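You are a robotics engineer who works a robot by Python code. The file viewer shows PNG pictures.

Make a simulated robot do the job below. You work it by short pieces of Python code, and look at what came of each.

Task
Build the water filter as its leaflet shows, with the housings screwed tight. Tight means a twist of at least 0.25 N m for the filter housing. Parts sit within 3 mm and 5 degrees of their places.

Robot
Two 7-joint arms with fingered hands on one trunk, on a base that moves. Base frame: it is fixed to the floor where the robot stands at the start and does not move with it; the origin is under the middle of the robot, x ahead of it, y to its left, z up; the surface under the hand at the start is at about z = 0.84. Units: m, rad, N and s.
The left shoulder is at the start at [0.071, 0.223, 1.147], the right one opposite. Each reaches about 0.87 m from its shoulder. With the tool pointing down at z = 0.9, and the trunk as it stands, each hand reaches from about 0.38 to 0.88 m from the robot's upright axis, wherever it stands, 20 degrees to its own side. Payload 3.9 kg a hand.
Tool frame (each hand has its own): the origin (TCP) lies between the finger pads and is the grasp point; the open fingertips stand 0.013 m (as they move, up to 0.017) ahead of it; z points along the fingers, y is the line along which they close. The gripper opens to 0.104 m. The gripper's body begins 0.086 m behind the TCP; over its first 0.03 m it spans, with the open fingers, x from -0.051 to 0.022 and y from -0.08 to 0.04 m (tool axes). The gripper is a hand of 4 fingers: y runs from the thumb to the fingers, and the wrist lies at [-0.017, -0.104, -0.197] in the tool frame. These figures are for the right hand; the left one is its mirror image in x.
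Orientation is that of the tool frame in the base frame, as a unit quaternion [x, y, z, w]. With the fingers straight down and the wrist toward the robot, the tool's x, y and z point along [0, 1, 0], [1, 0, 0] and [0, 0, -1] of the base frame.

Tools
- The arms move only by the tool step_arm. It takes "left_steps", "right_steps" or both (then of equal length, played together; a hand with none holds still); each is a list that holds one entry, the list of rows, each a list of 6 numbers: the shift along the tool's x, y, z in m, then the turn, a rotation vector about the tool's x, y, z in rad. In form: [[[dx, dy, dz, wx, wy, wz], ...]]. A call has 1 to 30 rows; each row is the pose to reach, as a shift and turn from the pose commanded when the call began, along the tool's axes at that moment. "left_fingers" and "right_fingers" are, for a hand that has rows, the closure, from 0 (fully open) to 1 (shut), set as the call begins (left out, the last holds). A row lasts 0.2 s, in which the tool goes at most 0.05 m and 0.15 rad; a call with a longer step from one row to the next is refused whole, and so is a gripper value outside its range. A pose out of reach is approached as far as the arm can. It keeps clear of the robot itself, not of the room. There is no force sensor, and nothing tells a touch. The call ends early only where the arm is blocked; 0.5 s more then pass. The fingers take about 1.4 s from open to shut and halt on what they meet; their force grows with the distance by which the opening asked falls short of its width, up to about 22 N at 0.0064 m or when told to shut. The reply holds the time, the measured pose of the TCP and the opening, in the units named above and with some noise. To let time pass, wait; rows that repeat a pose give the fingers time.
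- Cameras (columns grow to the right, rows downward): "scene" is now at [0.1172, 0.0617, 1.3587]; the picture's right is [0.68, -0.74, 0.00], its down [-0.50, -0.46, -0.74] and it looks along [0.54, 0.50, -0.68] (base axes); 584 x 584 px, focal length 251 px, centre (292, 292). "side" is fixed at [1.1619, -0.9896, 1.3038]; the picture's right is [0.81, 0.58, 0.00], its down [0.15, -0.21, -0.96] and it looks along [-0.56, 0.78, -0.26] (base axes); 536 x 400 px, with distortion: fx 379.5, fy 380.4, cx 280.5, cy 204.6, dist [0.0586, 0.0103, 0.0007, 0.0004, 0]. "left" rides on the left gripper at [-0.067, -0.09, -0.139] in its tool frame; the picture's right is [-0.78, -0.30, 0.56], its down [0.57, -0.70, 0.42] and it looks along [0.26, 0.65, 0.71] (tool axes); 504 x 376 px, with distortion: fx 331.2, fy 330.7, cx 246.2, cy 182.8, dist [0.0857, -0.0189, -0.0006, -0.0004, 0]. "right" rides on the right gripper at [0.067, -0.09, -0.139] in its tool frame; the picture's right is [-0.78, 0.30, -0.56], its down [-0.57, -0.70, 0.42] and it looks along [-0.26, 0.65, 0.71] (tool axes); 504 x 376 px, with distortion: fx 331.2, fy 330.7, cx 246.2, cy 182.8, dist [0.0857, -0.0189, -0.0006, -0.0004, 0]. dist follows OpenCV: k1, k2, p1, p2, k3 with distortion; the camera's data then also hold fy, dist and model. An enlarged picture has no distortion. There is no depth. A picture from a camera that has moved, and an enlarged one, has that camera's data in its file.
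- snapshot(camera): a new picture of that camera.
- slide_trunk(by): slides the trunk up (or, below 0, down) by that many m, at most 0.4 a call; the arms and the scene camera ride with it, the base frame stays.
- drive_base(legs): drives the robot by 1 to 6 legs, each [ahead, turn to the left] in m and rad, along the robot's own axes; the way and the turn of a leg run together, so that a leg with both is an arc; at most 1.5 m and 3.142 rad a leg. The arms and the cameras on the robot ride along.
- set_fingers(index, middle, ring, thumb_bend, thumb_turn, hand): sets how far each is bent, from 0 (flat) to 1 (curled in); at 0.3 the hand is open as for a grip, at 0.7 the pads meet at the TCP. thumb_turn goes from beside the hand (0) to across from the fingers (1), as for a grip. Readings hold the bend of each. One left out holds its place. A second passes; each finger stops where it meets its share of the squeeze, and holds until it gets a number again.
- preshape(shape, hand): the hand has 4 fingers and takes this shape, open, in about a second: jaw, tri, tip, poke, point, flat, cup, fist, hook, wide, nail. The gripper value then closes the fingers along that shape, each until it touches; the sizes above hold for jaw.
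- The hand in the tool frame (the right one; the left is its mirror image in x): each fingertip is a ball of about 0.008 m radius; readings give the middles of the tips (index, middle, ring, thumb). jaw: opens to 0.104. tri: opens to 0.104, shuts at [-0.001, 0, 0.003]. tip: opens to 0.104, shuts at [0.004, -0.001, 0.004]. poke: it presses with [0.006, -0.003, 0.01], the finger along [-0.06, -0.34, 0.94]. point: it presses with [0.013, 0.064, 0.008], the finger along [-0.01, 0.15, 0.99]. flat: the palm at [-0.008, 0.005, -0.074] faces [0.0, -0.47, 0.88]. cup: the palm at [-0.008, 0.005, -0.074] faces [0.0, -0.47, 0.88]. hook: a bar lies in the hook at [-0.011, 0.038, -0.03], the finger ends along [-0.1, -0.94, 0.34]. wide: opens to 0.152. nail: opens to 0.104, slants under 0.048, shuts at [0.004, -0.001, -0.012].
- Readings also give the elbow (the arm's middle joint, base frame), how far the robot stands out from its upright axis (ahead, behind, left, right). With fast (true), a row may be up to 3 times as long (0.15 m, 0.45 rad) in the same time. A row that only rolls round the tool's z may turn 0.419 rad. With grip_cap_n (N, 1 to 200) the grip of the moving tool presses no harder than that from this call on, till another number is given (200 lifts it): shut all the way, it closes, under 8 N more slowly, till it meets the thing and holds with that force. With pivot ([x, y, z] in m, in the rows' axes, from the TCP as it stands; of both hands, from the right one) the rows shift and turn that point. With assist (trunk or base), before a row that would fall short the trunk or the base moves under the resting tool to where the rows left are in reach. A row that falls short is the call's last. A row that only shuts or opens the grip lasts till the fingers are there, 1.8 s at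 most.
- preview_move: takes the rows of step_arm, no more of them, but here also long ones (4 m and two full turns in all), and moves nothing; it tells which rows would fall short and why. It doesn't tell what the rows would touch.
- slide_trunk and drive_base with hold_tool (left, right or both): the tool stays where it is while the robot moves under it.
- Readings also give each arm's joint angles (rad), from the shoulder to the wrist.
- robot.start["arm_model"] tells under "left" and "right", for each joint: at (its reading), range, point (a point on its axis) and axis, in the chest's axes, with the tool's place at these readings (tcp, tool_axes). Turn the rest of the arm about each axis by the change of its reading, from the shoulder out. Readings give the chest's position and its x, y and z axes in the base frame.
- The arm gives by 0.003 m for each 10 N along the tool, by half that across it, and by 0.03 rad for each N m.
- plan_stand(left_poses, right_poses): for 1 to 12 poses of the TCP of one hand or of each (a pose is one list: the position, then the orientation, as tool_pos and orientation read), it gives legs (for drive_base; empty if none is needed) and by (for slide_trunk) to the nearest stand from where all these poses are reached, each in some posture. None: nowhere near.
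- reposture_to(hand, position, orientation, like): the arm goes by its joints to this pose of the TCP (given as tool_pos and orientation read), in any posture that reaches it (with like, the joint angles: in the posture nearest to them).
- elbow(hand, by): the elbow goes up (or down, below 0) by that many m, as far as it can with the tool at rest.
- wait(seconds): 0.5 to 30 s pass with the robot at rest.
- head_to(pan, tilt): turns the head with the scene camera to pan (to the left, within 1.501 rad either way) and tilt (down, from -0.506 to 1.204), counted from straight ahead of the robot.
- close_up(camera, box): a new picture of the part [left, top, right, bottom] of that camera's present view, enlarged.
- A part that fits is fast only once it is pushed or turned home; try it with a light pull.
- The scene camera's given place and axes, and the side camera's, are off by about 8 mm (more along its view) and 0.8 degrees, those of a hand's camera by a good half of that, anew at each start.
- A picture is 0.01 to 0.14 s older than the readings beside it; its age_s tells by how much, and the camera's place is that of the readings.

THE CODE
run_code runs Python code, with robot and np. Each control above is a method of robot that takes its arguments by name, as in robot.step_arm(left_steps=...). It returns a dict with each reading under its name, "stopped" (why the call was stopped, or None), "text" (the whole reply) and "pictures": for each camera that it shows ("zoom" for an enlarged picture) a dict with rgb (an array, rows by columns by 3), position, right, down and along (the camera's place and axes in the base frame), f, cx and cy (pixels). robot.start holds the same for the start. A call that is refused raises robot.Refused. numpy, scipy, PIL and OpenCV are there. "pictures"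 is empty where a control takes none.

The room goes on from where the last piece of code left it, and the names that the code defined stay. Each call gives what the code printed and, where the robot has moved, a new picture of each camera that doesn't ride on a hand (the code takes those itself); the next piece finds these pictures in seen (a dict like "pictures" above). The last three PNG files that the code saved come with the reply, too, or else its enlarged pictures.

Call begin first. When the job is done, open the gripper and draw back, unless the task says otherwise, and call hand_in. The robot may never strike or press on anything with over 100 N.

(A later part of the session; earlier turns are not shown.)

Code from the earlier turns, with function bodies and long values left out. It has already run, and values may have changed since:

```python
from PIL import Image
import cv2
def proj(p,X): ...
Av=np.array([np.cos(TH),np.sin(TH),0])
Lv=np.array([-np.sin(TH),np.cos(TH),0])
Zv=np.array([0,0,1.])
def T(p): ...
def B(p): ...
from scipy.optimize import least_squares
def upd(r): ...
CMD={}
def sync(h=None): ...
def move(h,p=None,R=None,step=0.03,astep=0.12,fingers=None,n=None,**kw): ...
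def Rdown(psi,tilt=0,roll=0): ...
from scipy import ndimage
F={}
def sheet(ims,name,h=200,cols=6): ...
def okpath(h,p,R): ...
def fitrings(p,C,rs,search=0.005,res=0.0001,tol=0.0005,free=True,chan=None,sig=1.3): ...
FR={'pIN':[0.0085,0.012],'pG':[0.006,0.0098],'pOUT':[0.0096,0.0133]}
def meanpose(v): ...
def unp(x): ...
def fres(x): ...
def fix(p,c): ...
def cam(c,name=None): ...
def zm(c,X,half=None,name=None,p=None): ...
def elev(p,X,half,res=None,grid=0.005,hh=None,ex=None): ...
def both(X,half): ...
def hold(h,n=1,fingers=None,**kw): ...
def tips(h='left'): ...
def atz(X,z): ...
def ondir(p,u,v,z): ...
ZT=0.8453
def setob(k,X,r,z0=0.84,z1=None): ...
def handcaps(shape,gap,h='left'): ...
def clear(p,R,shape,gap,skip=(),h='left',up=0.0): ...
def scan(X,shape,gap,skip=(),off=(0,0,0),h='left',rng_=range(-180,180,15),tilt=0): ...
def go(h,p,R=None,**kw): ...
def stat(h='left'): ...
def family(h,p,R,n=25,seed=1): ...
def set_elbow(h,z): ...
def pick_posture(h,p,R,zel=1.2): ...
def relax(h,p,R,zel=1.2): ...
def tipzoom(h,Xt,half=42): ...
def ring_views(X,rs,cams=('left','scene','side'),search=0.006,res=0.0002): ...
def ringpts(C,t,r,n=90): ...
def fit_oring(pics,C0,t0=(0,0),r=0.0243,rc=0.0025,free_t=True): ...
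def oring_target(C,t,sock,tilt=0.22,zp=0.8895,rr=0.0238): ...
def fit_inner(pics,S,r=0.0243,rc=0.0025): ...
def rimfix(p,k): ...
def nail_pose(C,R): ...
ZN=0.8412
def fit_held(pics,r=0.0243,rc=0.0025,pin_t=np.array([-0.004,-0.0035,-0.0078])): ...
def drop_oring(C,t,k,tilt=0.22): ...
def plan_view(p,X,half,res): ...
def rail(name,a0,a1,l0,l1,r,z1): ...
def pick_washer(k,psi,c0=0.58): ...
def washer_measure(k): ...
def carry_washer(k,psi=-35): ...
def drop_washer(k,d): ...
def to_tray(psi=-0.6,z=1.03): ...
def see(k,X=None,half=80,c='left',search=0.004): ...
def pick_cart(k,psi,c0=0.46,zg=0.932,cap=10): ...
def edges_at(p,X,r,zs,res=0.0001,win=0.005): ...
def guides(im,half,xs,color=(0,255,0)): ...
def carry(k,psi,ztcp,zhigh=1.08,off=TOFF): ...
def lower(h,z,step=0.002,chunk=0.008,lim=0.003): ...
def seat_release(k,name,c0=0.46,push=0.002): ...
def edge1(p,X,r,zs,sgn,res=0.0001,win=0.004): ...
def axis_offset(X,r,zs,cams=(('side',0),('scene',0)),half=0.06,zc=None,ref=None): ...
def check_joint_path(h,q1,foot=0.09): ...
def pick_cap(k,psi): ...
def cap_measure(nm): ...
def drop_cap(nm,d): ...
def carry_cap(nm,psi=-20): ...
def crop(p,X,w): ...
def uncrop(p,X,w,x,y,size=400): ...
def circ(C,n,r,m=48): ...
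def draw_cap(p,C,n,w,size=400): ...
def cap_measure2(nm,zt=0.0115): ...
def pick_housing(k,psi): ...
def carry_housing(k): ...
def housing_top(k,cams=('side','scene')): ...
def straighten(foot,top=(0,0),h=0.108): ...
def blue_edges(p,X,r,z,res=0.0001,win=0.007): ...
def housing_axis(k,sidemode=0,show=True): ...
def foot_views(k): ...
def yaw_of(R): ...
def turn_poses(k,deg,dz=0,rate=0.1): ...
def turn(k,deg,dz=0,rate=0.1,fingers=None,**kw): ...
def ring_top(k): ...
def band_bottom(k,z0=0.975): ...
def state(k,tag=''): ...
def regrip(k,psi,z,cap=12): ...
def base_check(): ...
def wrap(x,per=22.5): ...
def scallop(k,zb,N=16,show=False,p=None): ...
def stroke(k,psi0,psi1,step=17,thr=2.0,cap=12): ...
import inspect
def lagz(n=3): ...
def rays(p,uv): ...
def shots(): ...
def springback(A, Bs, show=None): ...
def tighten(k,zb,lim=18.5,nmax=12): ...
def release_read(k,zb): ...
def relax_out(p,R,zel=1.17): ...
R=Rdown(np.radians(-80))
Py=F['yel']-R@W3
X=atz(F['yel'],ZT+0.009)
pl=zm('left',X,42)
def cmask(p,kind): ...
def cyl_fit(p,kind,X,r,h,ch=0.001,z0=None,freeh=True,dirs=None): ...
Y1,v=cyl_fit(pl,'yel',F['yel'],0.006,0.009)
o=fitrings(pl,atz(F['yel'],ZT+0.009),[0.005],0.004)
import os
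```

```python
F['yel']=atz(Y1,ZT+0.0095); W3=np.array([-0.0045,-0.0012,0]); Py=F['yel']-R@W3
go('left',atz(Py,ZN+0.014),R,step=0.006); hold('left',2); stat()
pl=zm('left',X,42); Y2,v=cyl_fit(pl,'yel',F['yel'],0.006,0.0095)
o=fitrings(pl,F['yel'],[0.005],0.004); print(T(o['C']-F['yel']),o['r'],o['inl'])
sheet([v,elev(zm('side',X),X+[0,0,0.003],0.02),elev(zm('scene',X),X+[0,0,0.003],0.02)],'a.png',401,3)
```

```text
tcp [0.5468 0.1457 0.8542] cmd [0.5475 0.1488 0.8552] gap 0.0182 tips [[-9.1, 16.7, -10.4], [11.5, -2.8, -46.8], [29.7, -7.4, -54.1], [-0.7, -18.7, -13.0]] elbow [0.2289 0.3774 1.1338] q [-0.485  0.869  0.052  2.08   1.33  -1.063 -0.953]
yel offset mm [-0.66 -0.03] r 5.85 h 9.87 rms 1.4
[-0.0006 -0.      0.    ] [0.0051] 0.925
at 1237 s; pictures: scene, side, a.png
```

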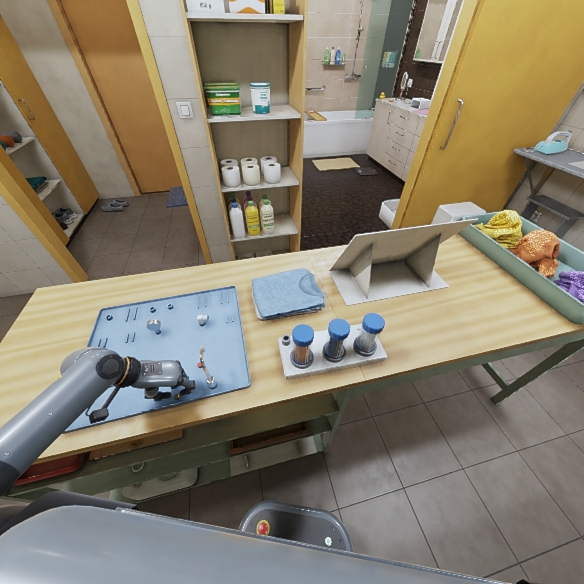

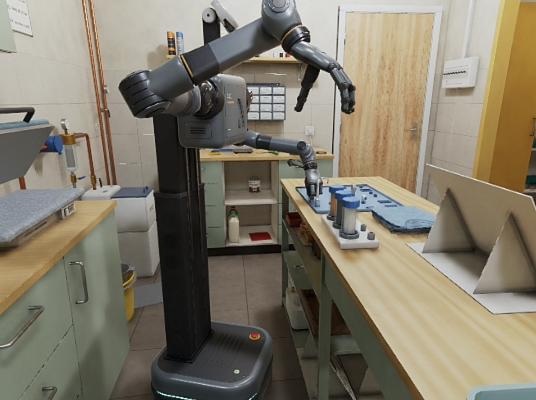

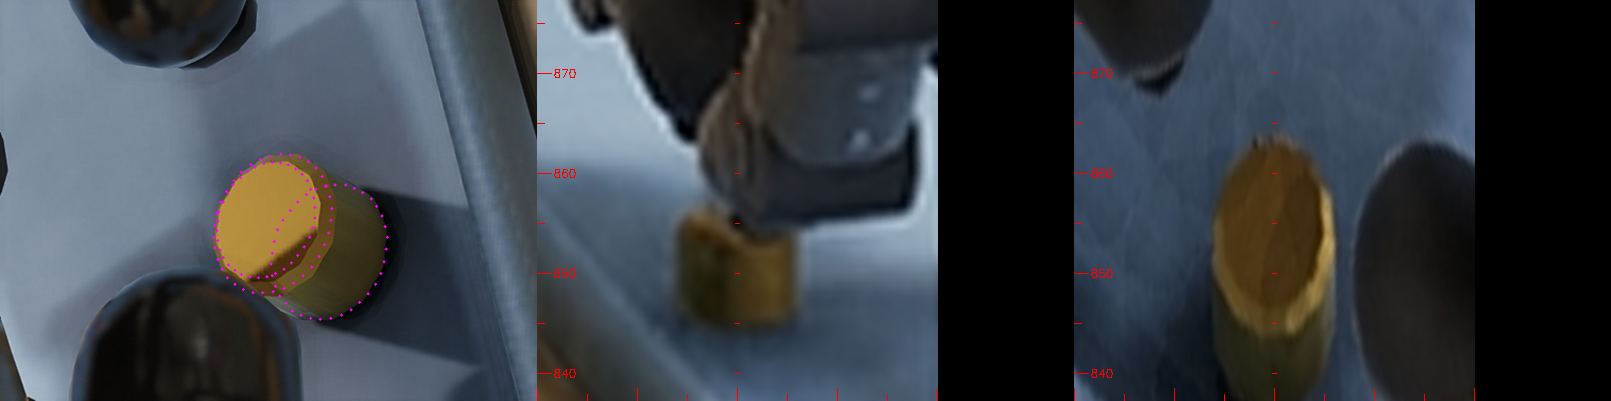

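```python
F['yel']=F['yel']+B([-0.0007,0.0001,0]); Py=F['yel']-R@W3
go('left',atz(Py,ZN+0.0062),R,step=0.003); hold('left',2); stat()
def tri3(X,half=0.02): return [zm('left',X,42)['rgb'],elev(zm('side',X),X,half),elev(zm('scene',X),X,half)]
v1=tri3(F['yel']); hold('left',1,0.87); hold('left',2); stat(); v2=tri3(F['yel'])
sheet(v1+v2,'a.png',376,3)
```

```text
tcp [0.5461 0.1465 0.8461] cmd [0.5468 0.1489 0.8474] gap 0.0182 tips [[-9.1, 16.7, -10.4], [11.5, -2.8, -46.8], [29.7, -7.4, -54.1], [-0.7, -18.7, -13.0]] elbow [0.2253 0.3751 1.132 ] q [-0.482  0.862  0.037  2.063  1.323 -1.052 -0.967]
tcp [0.5461 0.1466 0.8461] cmd [0.5468 0.1489 0.8474] gap 0.0132 tips [[-8.3, 13.3, -11.1], [11.8, -3.9, -46.4], [29.7, -7.4, -54.1], [-0.5, -15.8, -12.7]] elbow [0.2253 0.3751 1.132 ] q [-0.482  0.862  0.037  2.063  1.323 -1.052 -0.967]
at 1240 s; pictures: scene, side, a.png
```

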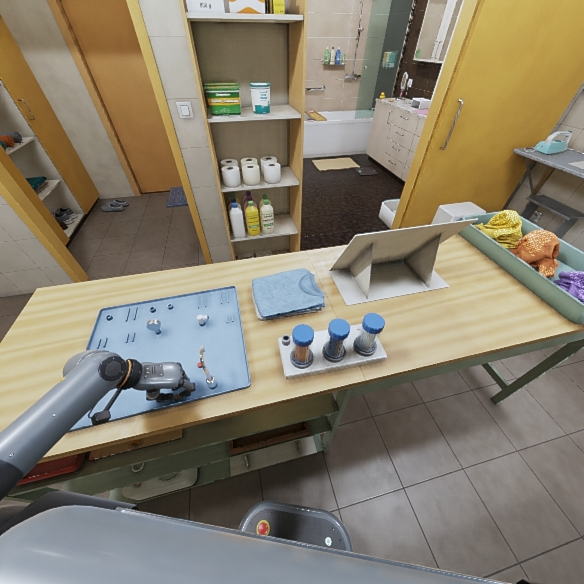

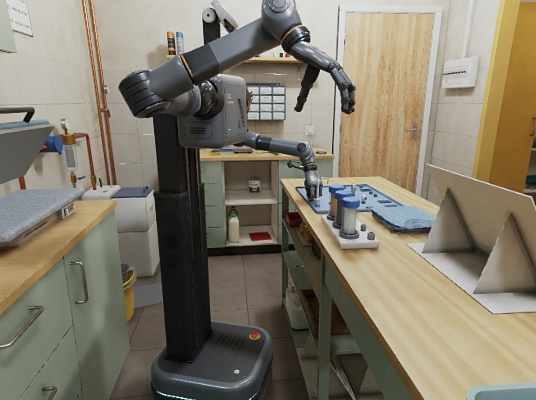

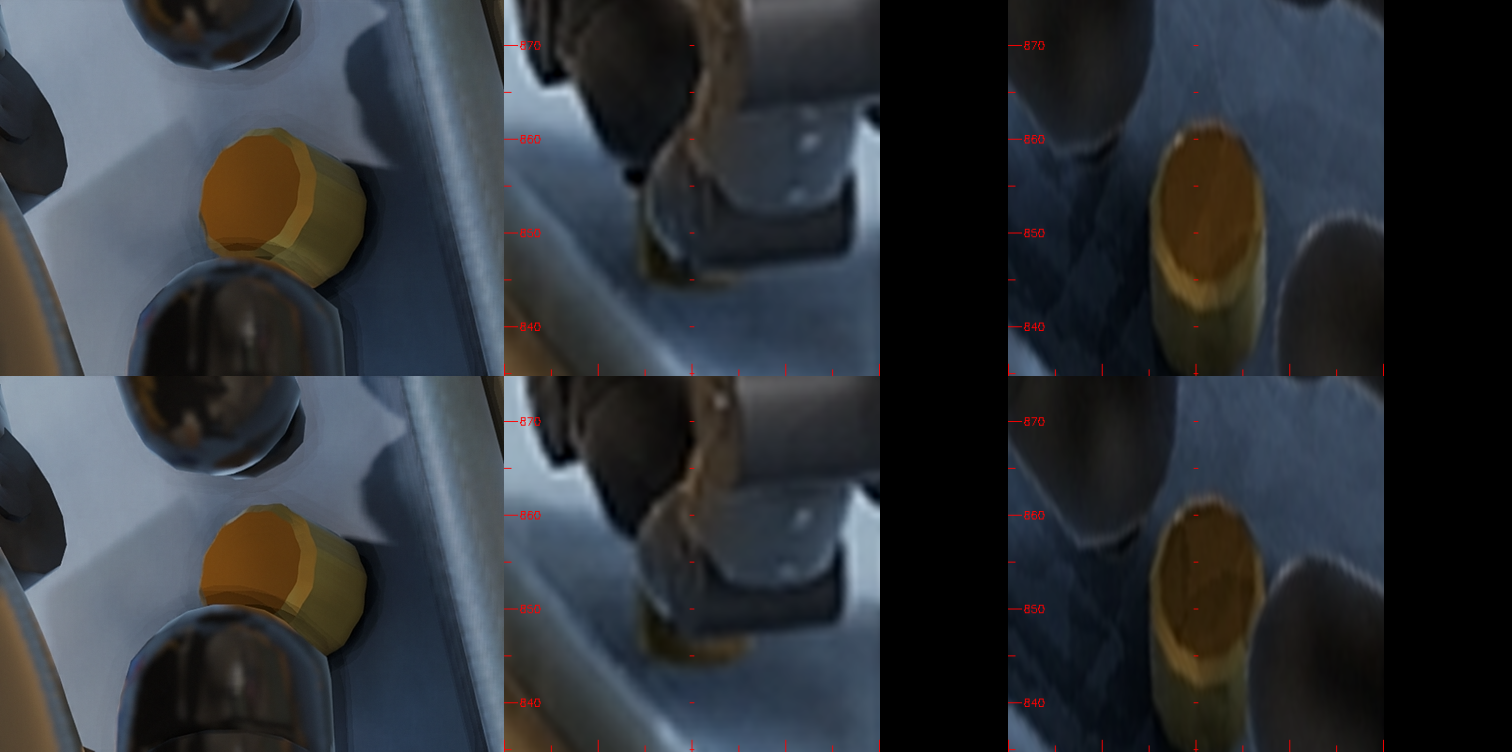

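```python
hold('left',1,1.0,grip_cap_n=4); hold('left',3); stat(); v1=tri3(F['yel'])
move('left',CMD['left'][0]+[0,0,0.012],step=0.003); hold('left',2); stat(); v2=tri3(F['yel']+[0,0,0.012])
sheet(v1+v2,'a.png',376,3)
```

```text
tcp [0.5461 0.1465 0.8463] cmd [0.5468 0.1489 0.8474] gap 0.0055 tips [[-8.3, 9.3, -10.7], [11.1, -2.9, -54.3], [29.5, -6.1, -61.2], [-0.5, -11.6, -13.0]] elbow [0.2253 0.3751 1.132 ] q [-0.482  0.862  0.037  2.065  1.323 -1.052 -0.967]
tcp [0.5473 0.1465 0.8595] cmd [0.5468 0.1489 0.8594] gap 0.0054 tips [[-8.3, 9.3, -10.7], [11.1, -2.9, -54.3], [29.5, -6.1, -61.2], [-0.5, -11.6, -13.0]] elbow [0.223  0.378  1.1332] q [-0.492  0.874  0.059  2.093  1.333 -1.066 -0.946]
at 1244 s; pictures: scene, side, a.png
```

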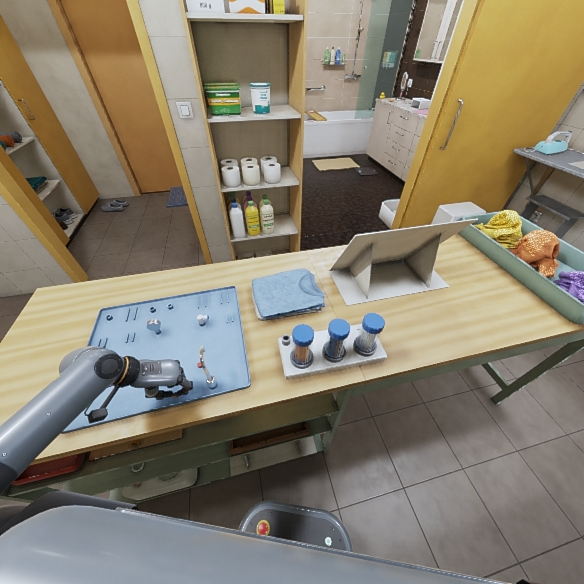

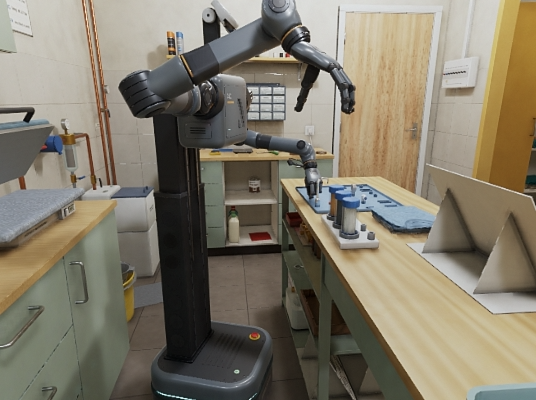

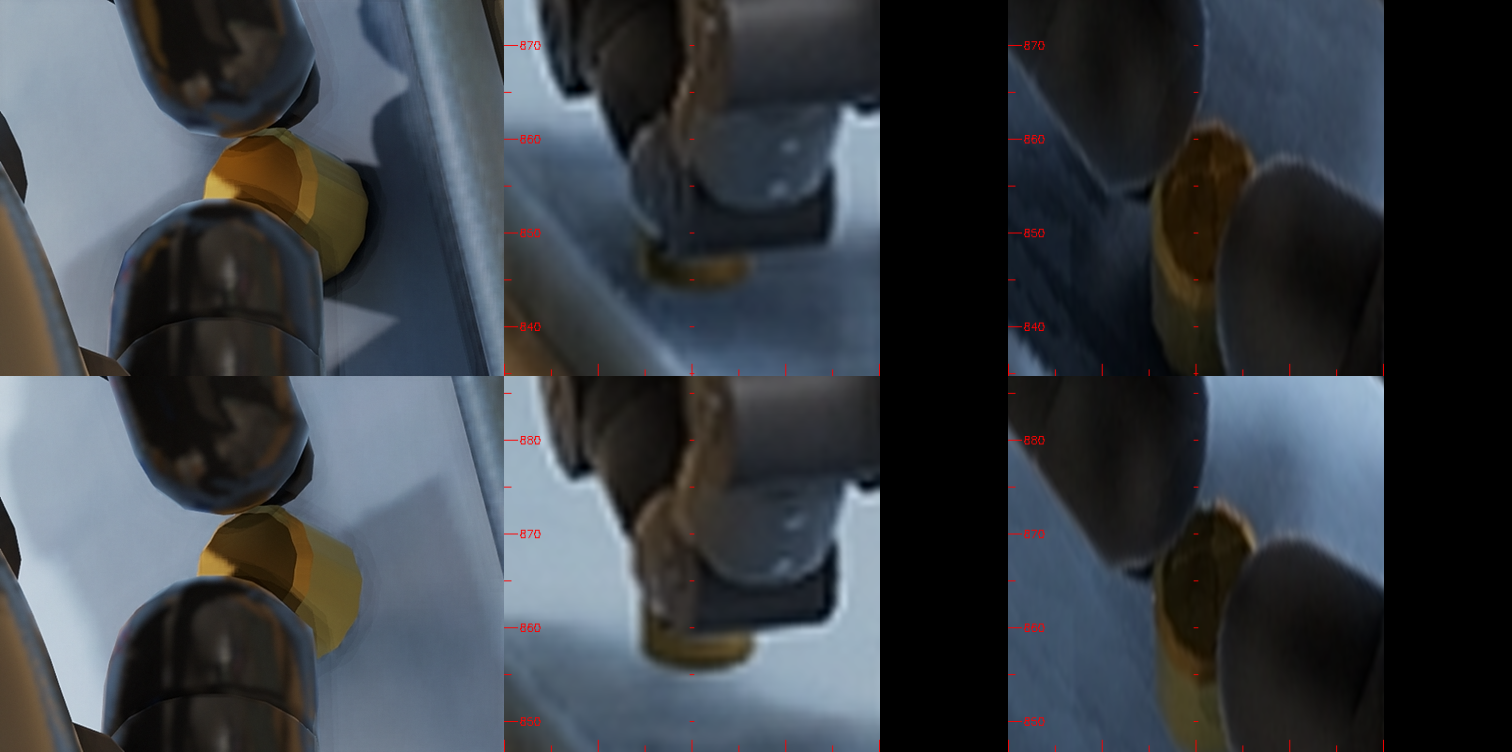

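```python
TZ=[-0.0045,-0.001,-0.002]
t0=tipzoom('left',TZ,42)
go('left',atz(CMD['left'][0]+B([0.005,0.02,0]),0.90),step=0.01); upd(robot.wait(seconds=3)); t1=tipzoom('left',TZ,42); stat()
sheet([t0['rgb'],t1['rgb']],'a.png',376,3)
```

```text
tcp [0.5513 0.1672 0.8989] cmd [0.5518 0.1689 0.9   ] gap 0.005 tips [[-8.3, 9.3, -10.7], [11.1, -2.9, -54.3], [29.5, -6.1, -61.2], [-0.5, -11.6, -13.0]] elbow [0.221  0.3914 1.1512] q [-0.541  0.918  0.195  2.145  1.428 -1.136 -0.941]
at 1248 s; pictures: scene, side, a.png
```

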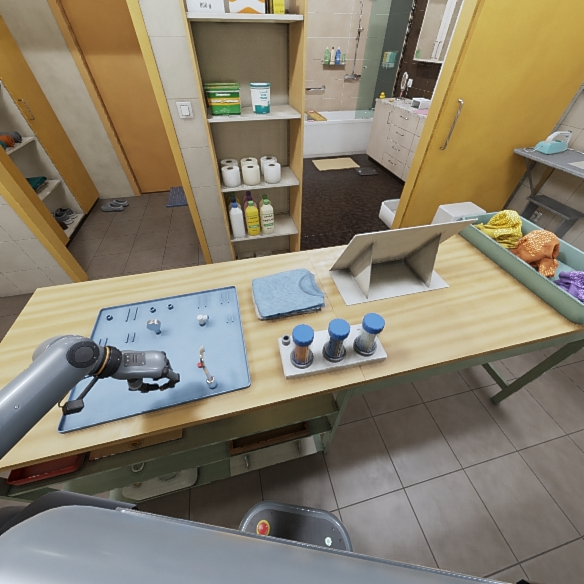

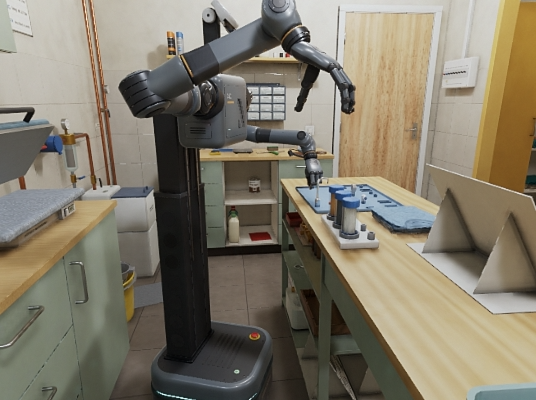

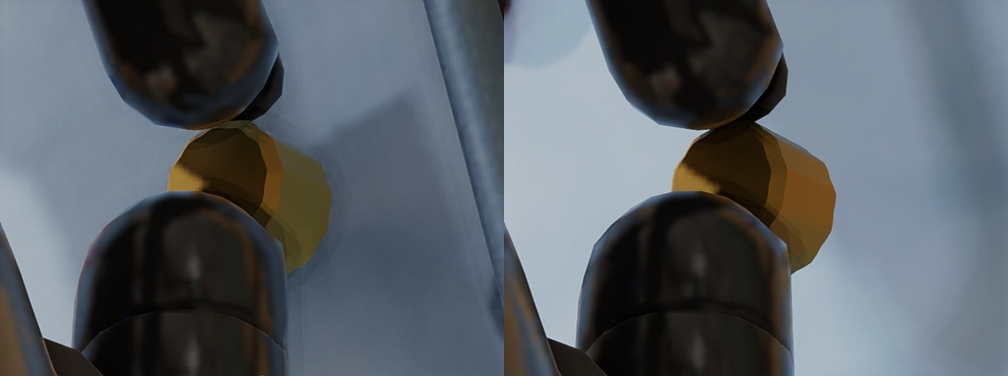

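```python
go('left',B([0.60,0.18,1.0]),Rdown(-1.2),step=0.02); go('left',B([0.70,0.10,1.03]),Rdown(-1.0),step=0.025); stat()
go('left',B([0.70,-0.10,1.04]),Rdown(-1.2),step=0.025); stat()
go('left',B([0.66,-0.30,1.04]),Rdown(-1.45),step=0.025); stat()
for d in (-85,-90,-95,-100):
    R=Rdown(np.radians(d)); P=F['pIN']-R@W3; print(d,okpath('left',atz(P,0.887),R),clear(atz(P,0.887),R,'nail',0.012,('pIN',),up=0.2))
Image.fromarray(np.asarray(tipzoom('left',TZ,42)['rgb'])).save('a.png')
```

```text
tcp [0.7    0.099  1.0295] cmd [0.7  0.1  1.03] gap 0.005 tips [[-8.5, 9.2, -11.3], [11.1, -2.9, -54.3], [29.5, -6.1, -61.2], [-0.5, -11.6, -13.0]] elbow [0.3528 0.368  1.1682] q [-0.012  1.091  0.045  2.032  1.292 -1.175 -0.237]
tcp [ 0.6986 -0.1035  1.0398] cmd [ 0.7  -0.1   1.04] gap 0.005 tips [[-8.5, 9.2, -11.3], [11.1, -2.9, -54.3], [29.5, -6.1, -61.2], [-0.5, -11.6, -13.0]] elbow [0.4575 0.2582 1.1464] q [ 0.52   0.848 -0.445  1.908  1.091 -1.241 -0.075]
tcp [ 0.6581 -0.3016  1.0386] cmd [ 0.66 -0.3   1.04] gap 0.005 tips [[-8.5, 9.2, -11.3], [11.1, -2.9, -54.3], [29.5, -6.1, -61.2], [-0.5, -11.6, -13.0]] elbow [0.4954 0.1042 1.1586] q [ 0.906  0.44  -0.73   1.52   1.038 -1.222 -0.136]
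-85 True (0.0113, 'H1')
-90 True (0.0144, 'H1')
-95 True (0.017, 'H1')
preview: left hand would fall short: row 4 (row 4: the arm is stretched; short by 0.005 m and 0.0 rad; the last pose is in reach with the trunk moved by -0.05 m; with assist the robot looks for a place from which the rows are in reach)
left fingertips at the 
-100 False (0.0194, 'H1')
at 1256 s; pictures: scene, side, a.png
```

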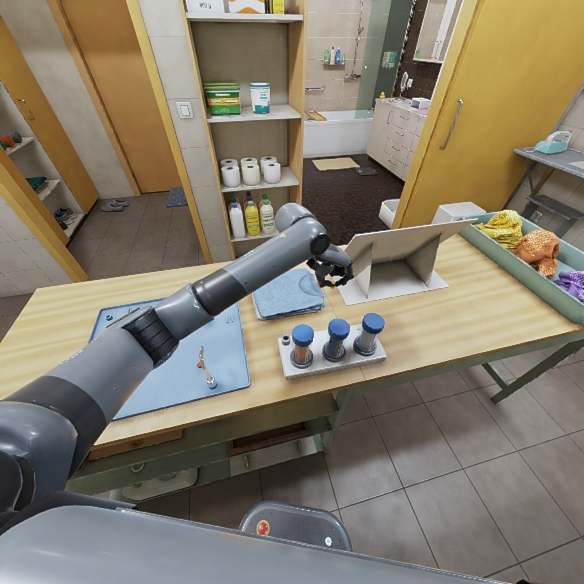

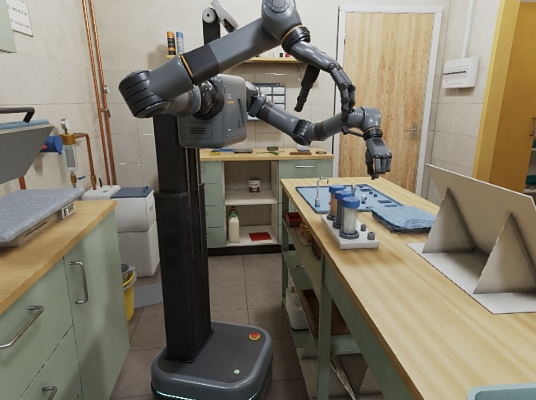

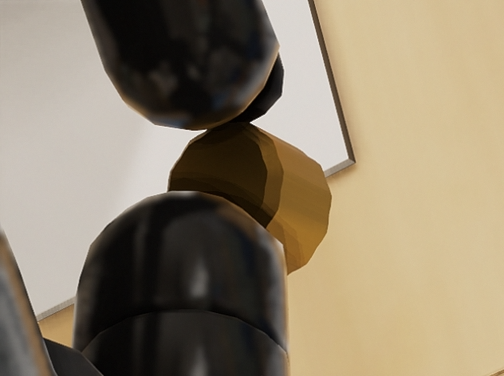

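```python
go('left',B([0.66,-0.32,1.09]),Rdown(np.radians(-95)),step=0.025)
upd(robot.slide_trunk(by=-0.06)); CMD['left']=(CMD['left'][0]-[0,0,0.06],CMD['left'][1]); sync('right'); hold('left',1); stat()
R=Rdown(np.radians(-98)); P=F['pIN']-R@W3
print(okpath('left',atz(P,0.887),R),clear(atz(P,0.887),R,'nail',0.012,('pIN',),up=0.2))
go('left',atz(P+B([0.02,0,0]),1.02),R,step=0.025); go('left',atz(P+B([0.01,0,0]),0.95),R,step=0.015); hold('left',1); stat()
X=atz(F['pIN'],0.95); sheet([cam('left')['rgb'],zm('side',X,100)['rgb'],zm('scene',X,80)['rgb']],'a.png',400,3)
```

```text
tcp [ 0.6593 -0.321   1.0282] cmd [ 0.66 -0.32  1.03] gap 0.005 tips [[-8.5, 9.2, -11.3], [11.1, -2.9, -54.3], [29.5, -6.1, -61.2], [-0.5, -11.6, -13.0]] elbow [0.513  0.073  1.1362] q [ 1.054  0.403 -0.689  1.398  1.223 -1.314 -0.354]
True (0.0186, 'H1')
tcp [ 0.6251 -0.4218  0.9496] cmd [ 0.6275 -0.4204  0.95  ] gap 0.005 tips [[-8.5, 9.2, -11.3], [11.1, -2.9, -54.3], [29.5, -6.1, -61.2], [-0.5, -11.6, -13.0]] elbow [ 0.4729 -0.0205  1.1461] q [ 1.171  0.072 -0.796  0.92   1.194 -1.114 -0.513]
at 1263 s; pictures: scene, side, a.png
```

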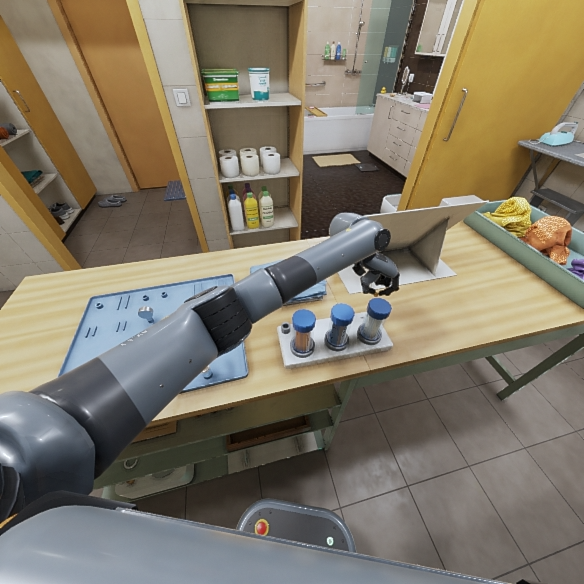

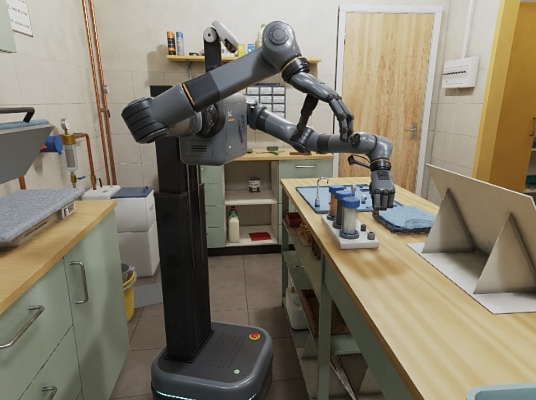

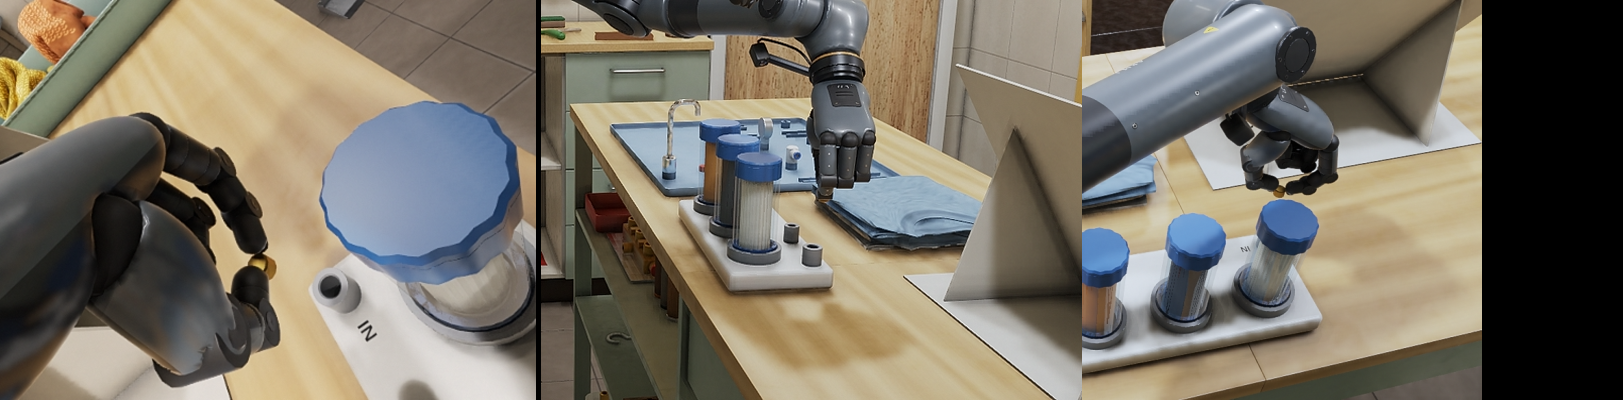

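```python
go('left',atz(P,0.92),R,step=0.012); go('left',atz(P,0.903),R,step=0.006); hold('left',2); stat()
def portfit(k,search=0.005):
    p=zm('left',F[k]+[0,0,0.004],46); o=fitrings(p,F[k],FR[k],search); print('port by hand cam mm',(T(o['C']-F[k])*1000).round(2),(o['r']*1000).round(2),round(o['inl'],2)); return p,o
p,o=portfit('pIN'); X=F['pIN']+[0,0,0.004]
sheet([p['rgb'],o['vis'],guides(elev(zm('side',X),X,0.02),0.02,[-0.0115,-0.006,0.006,0.0115])],'a.png',401,3)
sheet([zm('side',atz(F['s2'],1.0),60)['rgb']],'b.png',400,1)
```

```text
tcp [ 0.6159 -0.4211  0.9018] cmd [ 0.6175 -0.4204  0.903 ] gap 0.005 tips [[-8.5, 9.2, -11.3], [11.1, -2.9, -54.3], [29.5, -6.1, -61.2], [-0.5, -11.6, -13.0]] elbow [ 0.4592 -0.0217  1.1266] q [ 1.11   0.037 -0.827  0.878  1.168 -1.042 -0.548]
port by hand cam mm [1.32 0.21 0.  ] [ 7.73 11.83] 0.47
at 1266 s; pictures: scene, side, a.png, b.png
```

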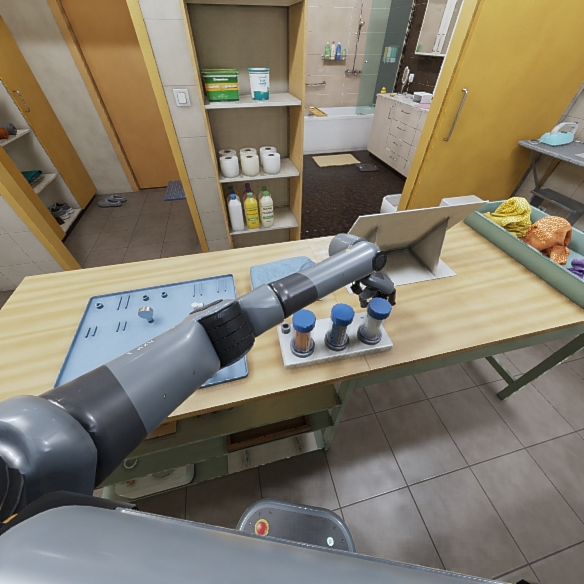

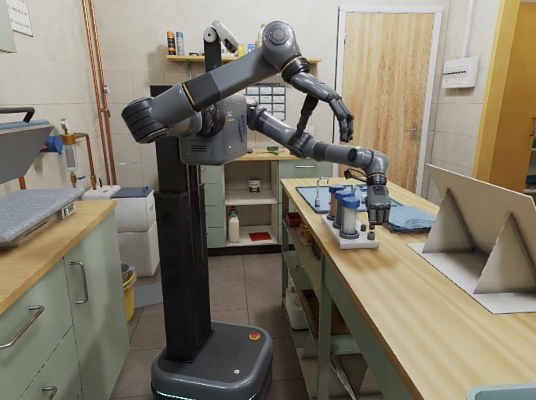

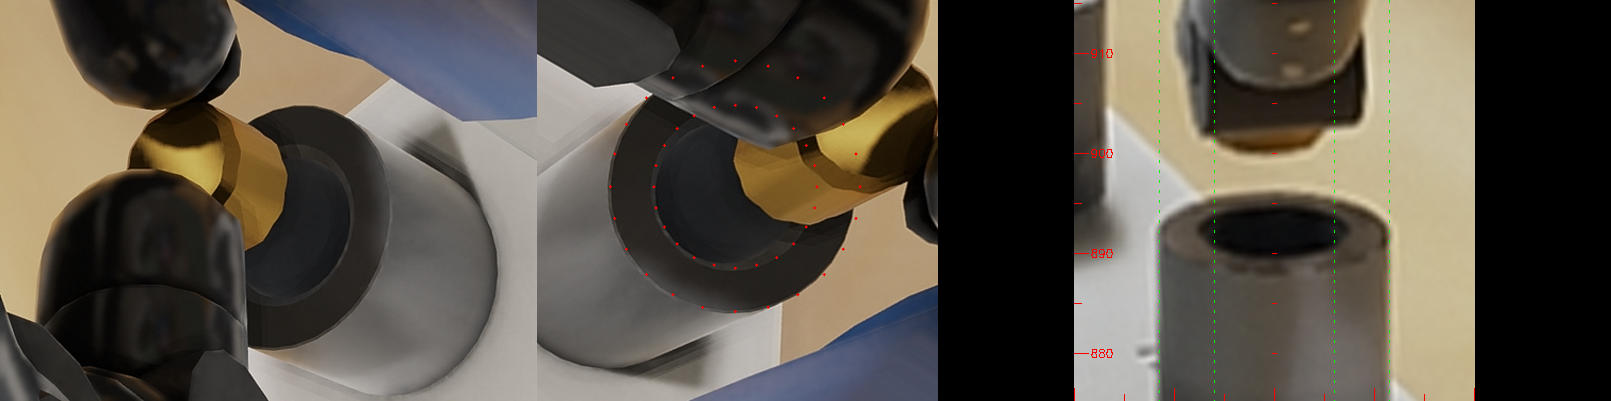

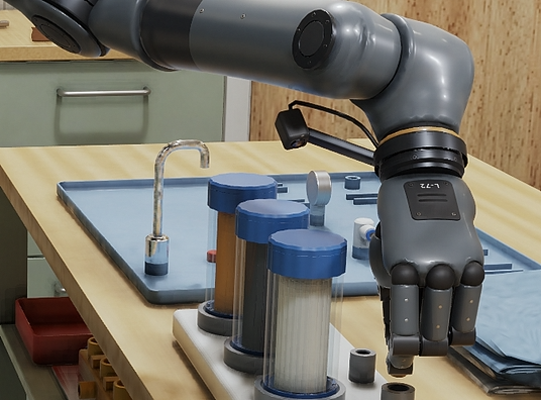

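```python
def held_fit(kind,r,h,zbot,p=None,ch=0.001):
    # outline of the held insert on the side that the fingers leave free
    pc,Rc=CMD['left']; X=pc+Rc@np.array([W3[0],W3[1],zbot]); p=p or zm('left',X+[0,0,0.003],42); m=cmask(p,kind) if kind=='red' else None
    im=cv2.GaussianBlur(np.asarray(p['rgb']).astype(np.float32),(0,0),0.8)
    if kind=='yel': m=((im[...,1]-im[...,2])/(im[...,1]+im[...,2]+8)>0.24)&(im[...,1]>20)
    lab,n=ndimage.label(m); c=proj(p,X+[0,0,0.003])[0]; i=min(range(1,n+1),key=lambda i:np.hypot(*(np.array(ndimage.center_of_mass(lab==i))[::-1]-c))+1e4*((lab==i).sum()<300))
    v,u=np.nonzero(lab==i); an=np.radians(np.arange(-55,61,5)); D=np.stack([np.cos(an),np.sin(an)],1); H=(np.stack([u,v],1)@D.T).max(0)+0.5
    th=np.linspace(0,2*np.pi,72,endpoint=False); U=np.cos(th)[:,None]*Av+np.sin(th)[:,None]*Lv
    pts=lambda x:proj(p,np.vstack([X+B([x[0],x[1],0])/1000+r*U,X+B([x[0],x[1],0])/1000+r*U+Zv*(h-ch)]))
    s=least_squares(lambda x:(pts(x)@D.T).max(0)-H,[0,0],loss='cauchy'); vis=np.asarray(p['rgb']).astype(np.uint8).copy()
    for q in pts(s.x)[::2]: cv2.circle(vis,tuple(int(round(t)) for t in q),1,(255,0,255),-1)
    print('held offset mm',s.x.round(2),'rms',np.sqrt(np.mean(s.fun**2)).round(2)); return X+B([s.x[0],s.x[1],0])/1000,vis
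Xi,v=held_fit('yel',0.006,0.0095,0.0017); d=o['C']-Xi; d[2]=0; print(T(d)*1000)
move('left',CMD['left'][0]+0.85*d+[0,0,-0.007],step=0.003); hold('left',2); stat()
p,o=portfit('pIN'); Xi,v2=held_fit('yel',0.006,0.0095,0.0017); print(T(o['C']-Xi)*1000)
sheet([v,v2,guides(elev(zm('side',X),X,0.02),0.02,[-0.0115,-0.006,0.006,0.0115])],'a.png',401,3)
```

```text
held offset mm [0.39 0.7 ] rms 0.69
[ 0.9251 -0.4908  0.    ]
tcp [ 0.6163 -0.4227  0.8963] cmd [ 0.6183 -0.4208  0.896 ] gap 0.005 tips [[-8.5, 9.2, -11.3], [11.1, -2.9, -54.3], [29.5, -6.1, -61.2], [-0.5, -11.6, -13.0]] elbow [ 0.4602 -0.0253  1.124 ] q [ 1.115  0.021 -0.827  0.841  1.175 -1.026 -0.571]
port by hand cam mm [1.07 0.29 0.  ] [ 7.67 11.86] 0.41
held offset mm [0.55 0.08] rms 0.65
[-0.2696  0.6236 -2.9867]
at 1267 s; pictures: scene, side, a.png
```

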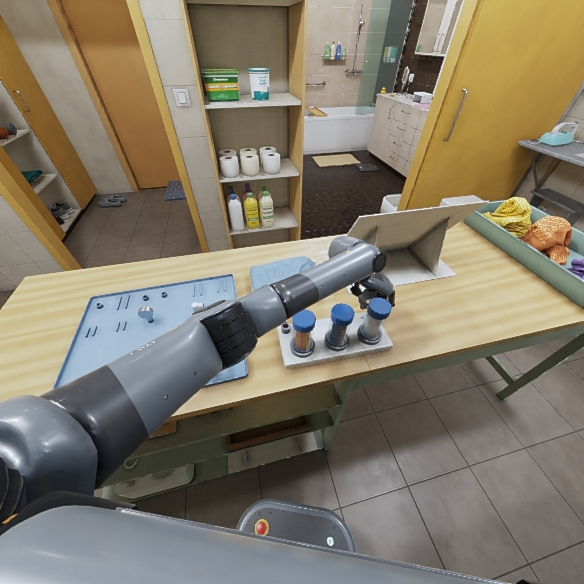

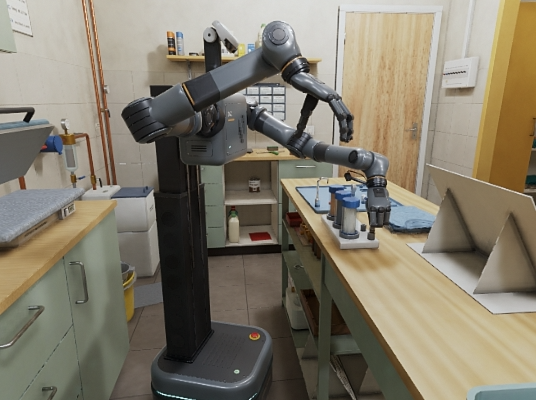

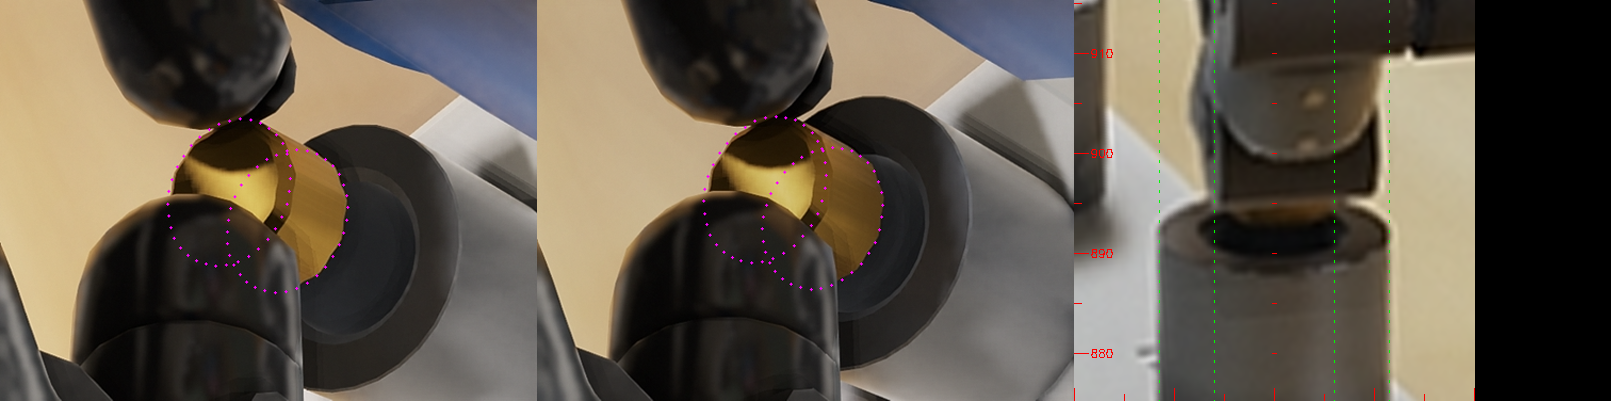

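```python
move('left',CMD['left'][0]+B([-0.0004,0.0005,-0.002]),n=2); hold('left',1)
def two(X): return [zm('left',X,42)['rgb'],guides(elev(zm('side',X),X,0.02),0.02,[-0.0115,-0.006,0.006,0.0115])]
v1=two(X)
lower('left',0.8915,step=0.0008,chunk=0.0025); hold('left',1); v2=two(X); stat()
sheet([v1[0],v2[0],v1[1],v2[1]],'a.png',401,2)
```

```text
z 0.8915 lag -1.5 tipz [-11.3 -54.3 -61.2 -13. ]
tcp [ 0.6157 -0.4216  0.8901] cmd [ 0.6179 -0.4203  0.8915] gap 0.005 tips [[-8.5, 9.2, -11.3], [11.1, -2.9, -54.3], [29.5, -6.1, -61.2], [-0.5, -11.6, -13.0]] elbow [ 0.456  -0.0275  1.1253] q [ 1.108  0.019 -0.829  0.841  1.171 -1.021 -0.572]
at 1269 s; pictures: scene, side, a.png
```

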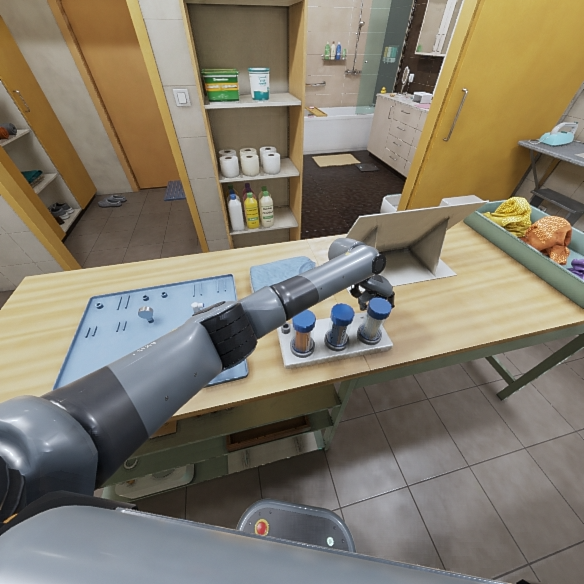

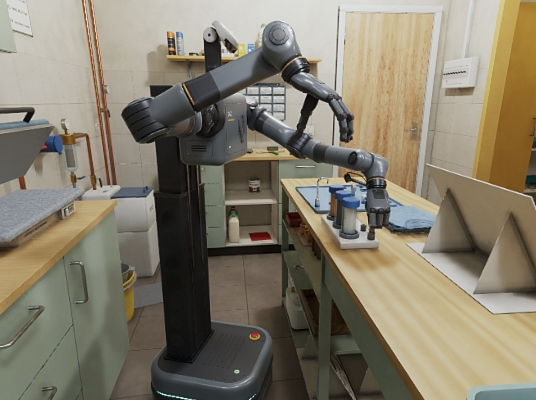

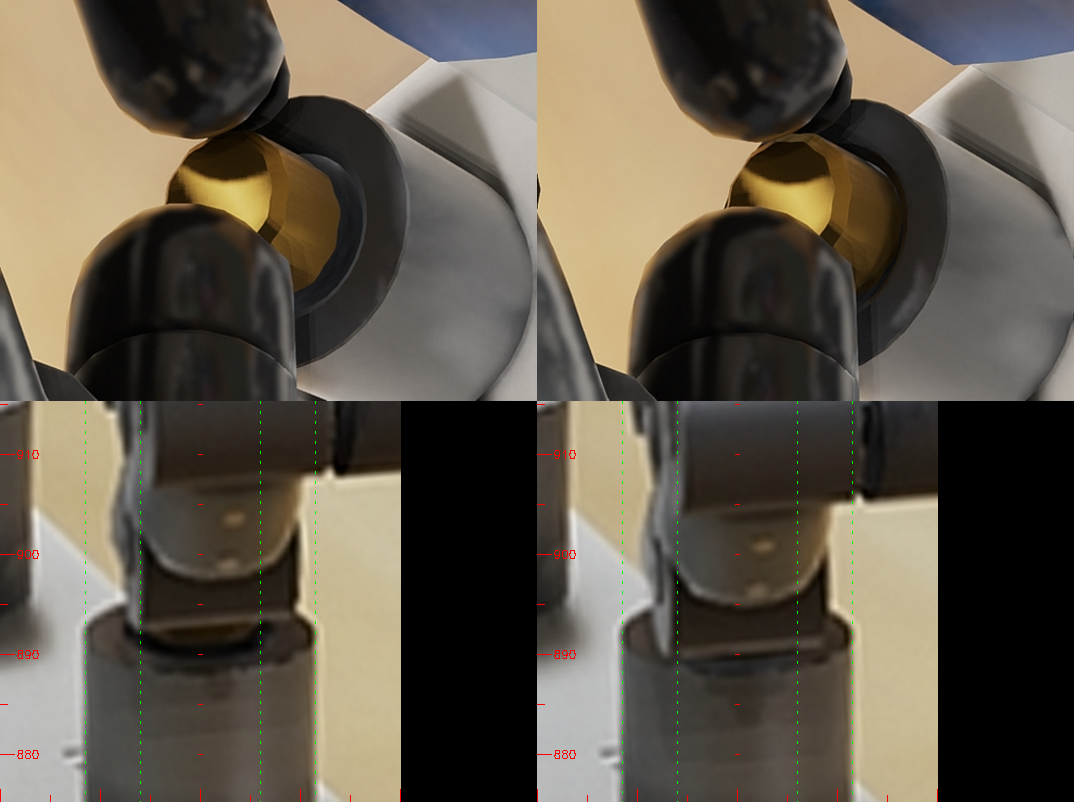

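```python
lower('left',0.8885,step=0.0008,chunk=0.003); hold('left',1); v1=two(X); stat()
hold('left',1,0.87); hold('left',3); v2=two(X); stat()
sheet([v1[0],v2[0],v1[1],v2[1]],'a.png',401,2)
```

```text
z 0.8885 lag -0.3 tipz [-11.7 -54.3 -61.2 -13. ]
tcp [ 0.6175 -0.4196  0.8883] cmd [ 0.6179 -0.4203  0.8885] gap 0.0047 tips [[-8.3, 9.2, -11.7], [11.1, -2.9, -54.3], [29.5, -6.1, -61.2], [-0.5, -11.6, -13.0]] elbow [ 0.4609 -0.0262  1.123 ] q [ 1.108  0.016 -0.829  0.831  1.173 -1.016 -0.581]
tcp [ 0.6175 -0.4196  0.8884] cmd [ 0.6179 -0.4203  0.8885] gap 0.0133 tips [[-8.5, 14.2, -11.7], [10.9, -3.3, -46.4], [30.2, -7.7, -53.6], [0.1, -16.8, -12.9]] elbow [ 0.4609 -0.0262  1.123 ] q [ 1.108  0.016 -0.829  0.831  1.173 -1.016 -0.581]
at 1273 s; pictures: scene, side, a.png
```

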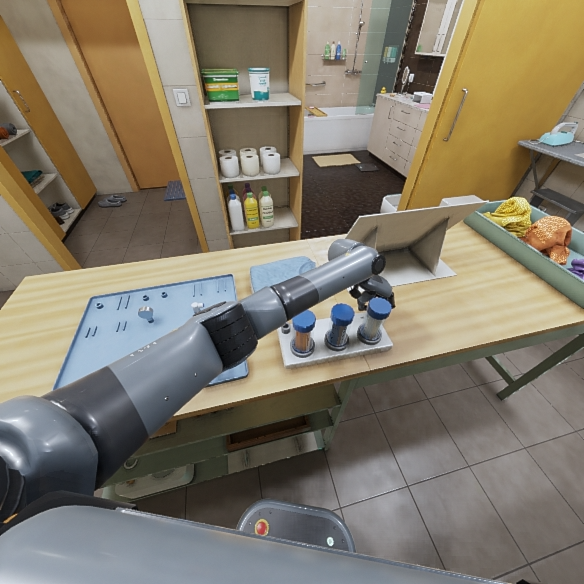

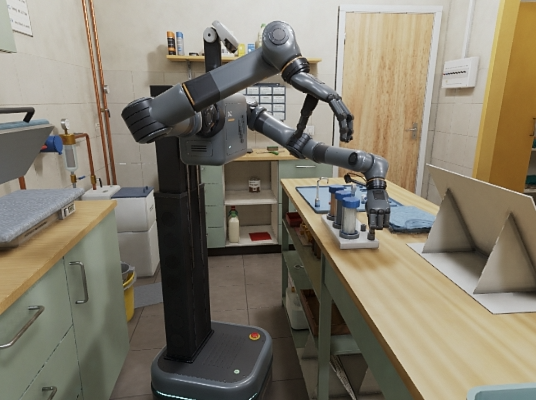

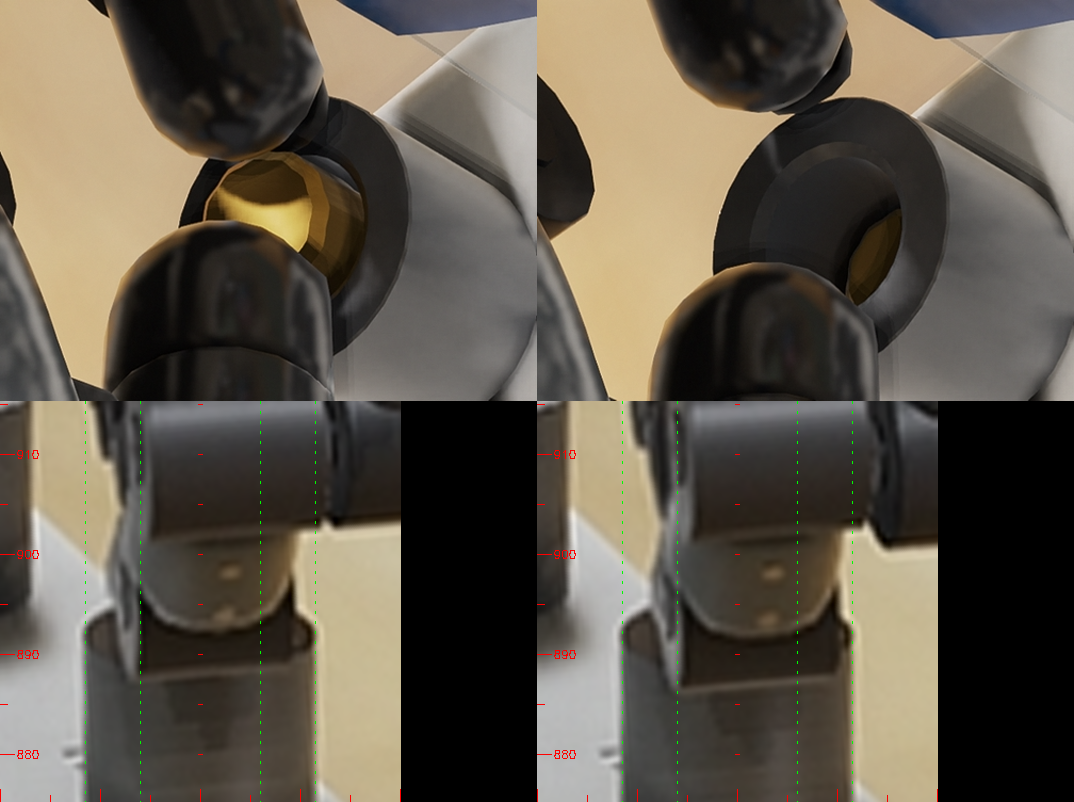

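```python
def bore_view(k,r,depths=(0.010,0.012,0.014),half=42):
    p=zm('left',F[k]-[0,0,0.004],half); o=fitrings(p,F[k],FR[k],0.005); C=o['C']; vis=np.asarray(p['rgb']).astype(np.float32); vis=(255*(vis/255)**0.6).astype(np.uint8).copy()
    th=np.linspace(0,2*np.pi,48,endpoint=False); U=np.cos(th)[:,None]*Av+np.sin(th)[:,None]*Lv
    for d,col in zip(depths,[(255,0,0),(0,255,0),(0,128,255)]):
        for q in proj(p,C-[0,0,d]+r*U): cv2.circle(vis,tuple(int(round(t)) for t in q),1,col,-1)
    print('port',(T(C-F[k])*1000).round(1),round(o['inl'],2)); return vis
go('left',atz(CMD['left'][0],0.905),step=0.005); hold('left',1); v1=bore_view('pIN',0.005)
go('left',atz(CMD['left'][0]+B([0.02,0,0]),0.97),step=0.015); go('left',atz(CMD['left'][0]+B([0.02,-0.03,0]),1.03),step=0.015); hold('left',2); v2=bore_view('pIN',0.005)
sheet([v1,v2,cam('left')['rgb']],'a.png',400,3)
```

```text
port [1.  0.4 0. ] 0.56
preview: left hand would fall short: row 2 (row 2: the arm is stretched; short by 0.008 m and 0.0 rad; no clear posture reaches the last pose from here; it does with the base 0.1 m ahead and 0.0 to the left; it does with the tool turned by [0.314, -0.419, 0.0
Traceback (most recent call last):
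  File "code178", line 8, in <module>
    go('left',atz(CMD['left'][0]+B([0.02,0,0]),0.97),step=0.015); go('left',atz(CMD['left'][0]+B([0.02,-0.03,0]),1.03),step=0.015); hold('left',2); v2=bore_view('pIN',0.005)
                                                                  ~~^^^^^^^^^^^^^^^^^^^^^^^^^^^^^^^^^^^^^^^^^^^^^^^^^^^^^^^^^^^^^^
  File "code40", line 4, in go
    if not okpath(h,p,R): raise RuntimeError('not reachable')
                          ^^^^^^^^^^^^^^^^^^^^^^^^^^^^^^^^^^^
RuntimeError: not reachable
at 1276 s; pictures: scene, side, 3061_zoom.png
```

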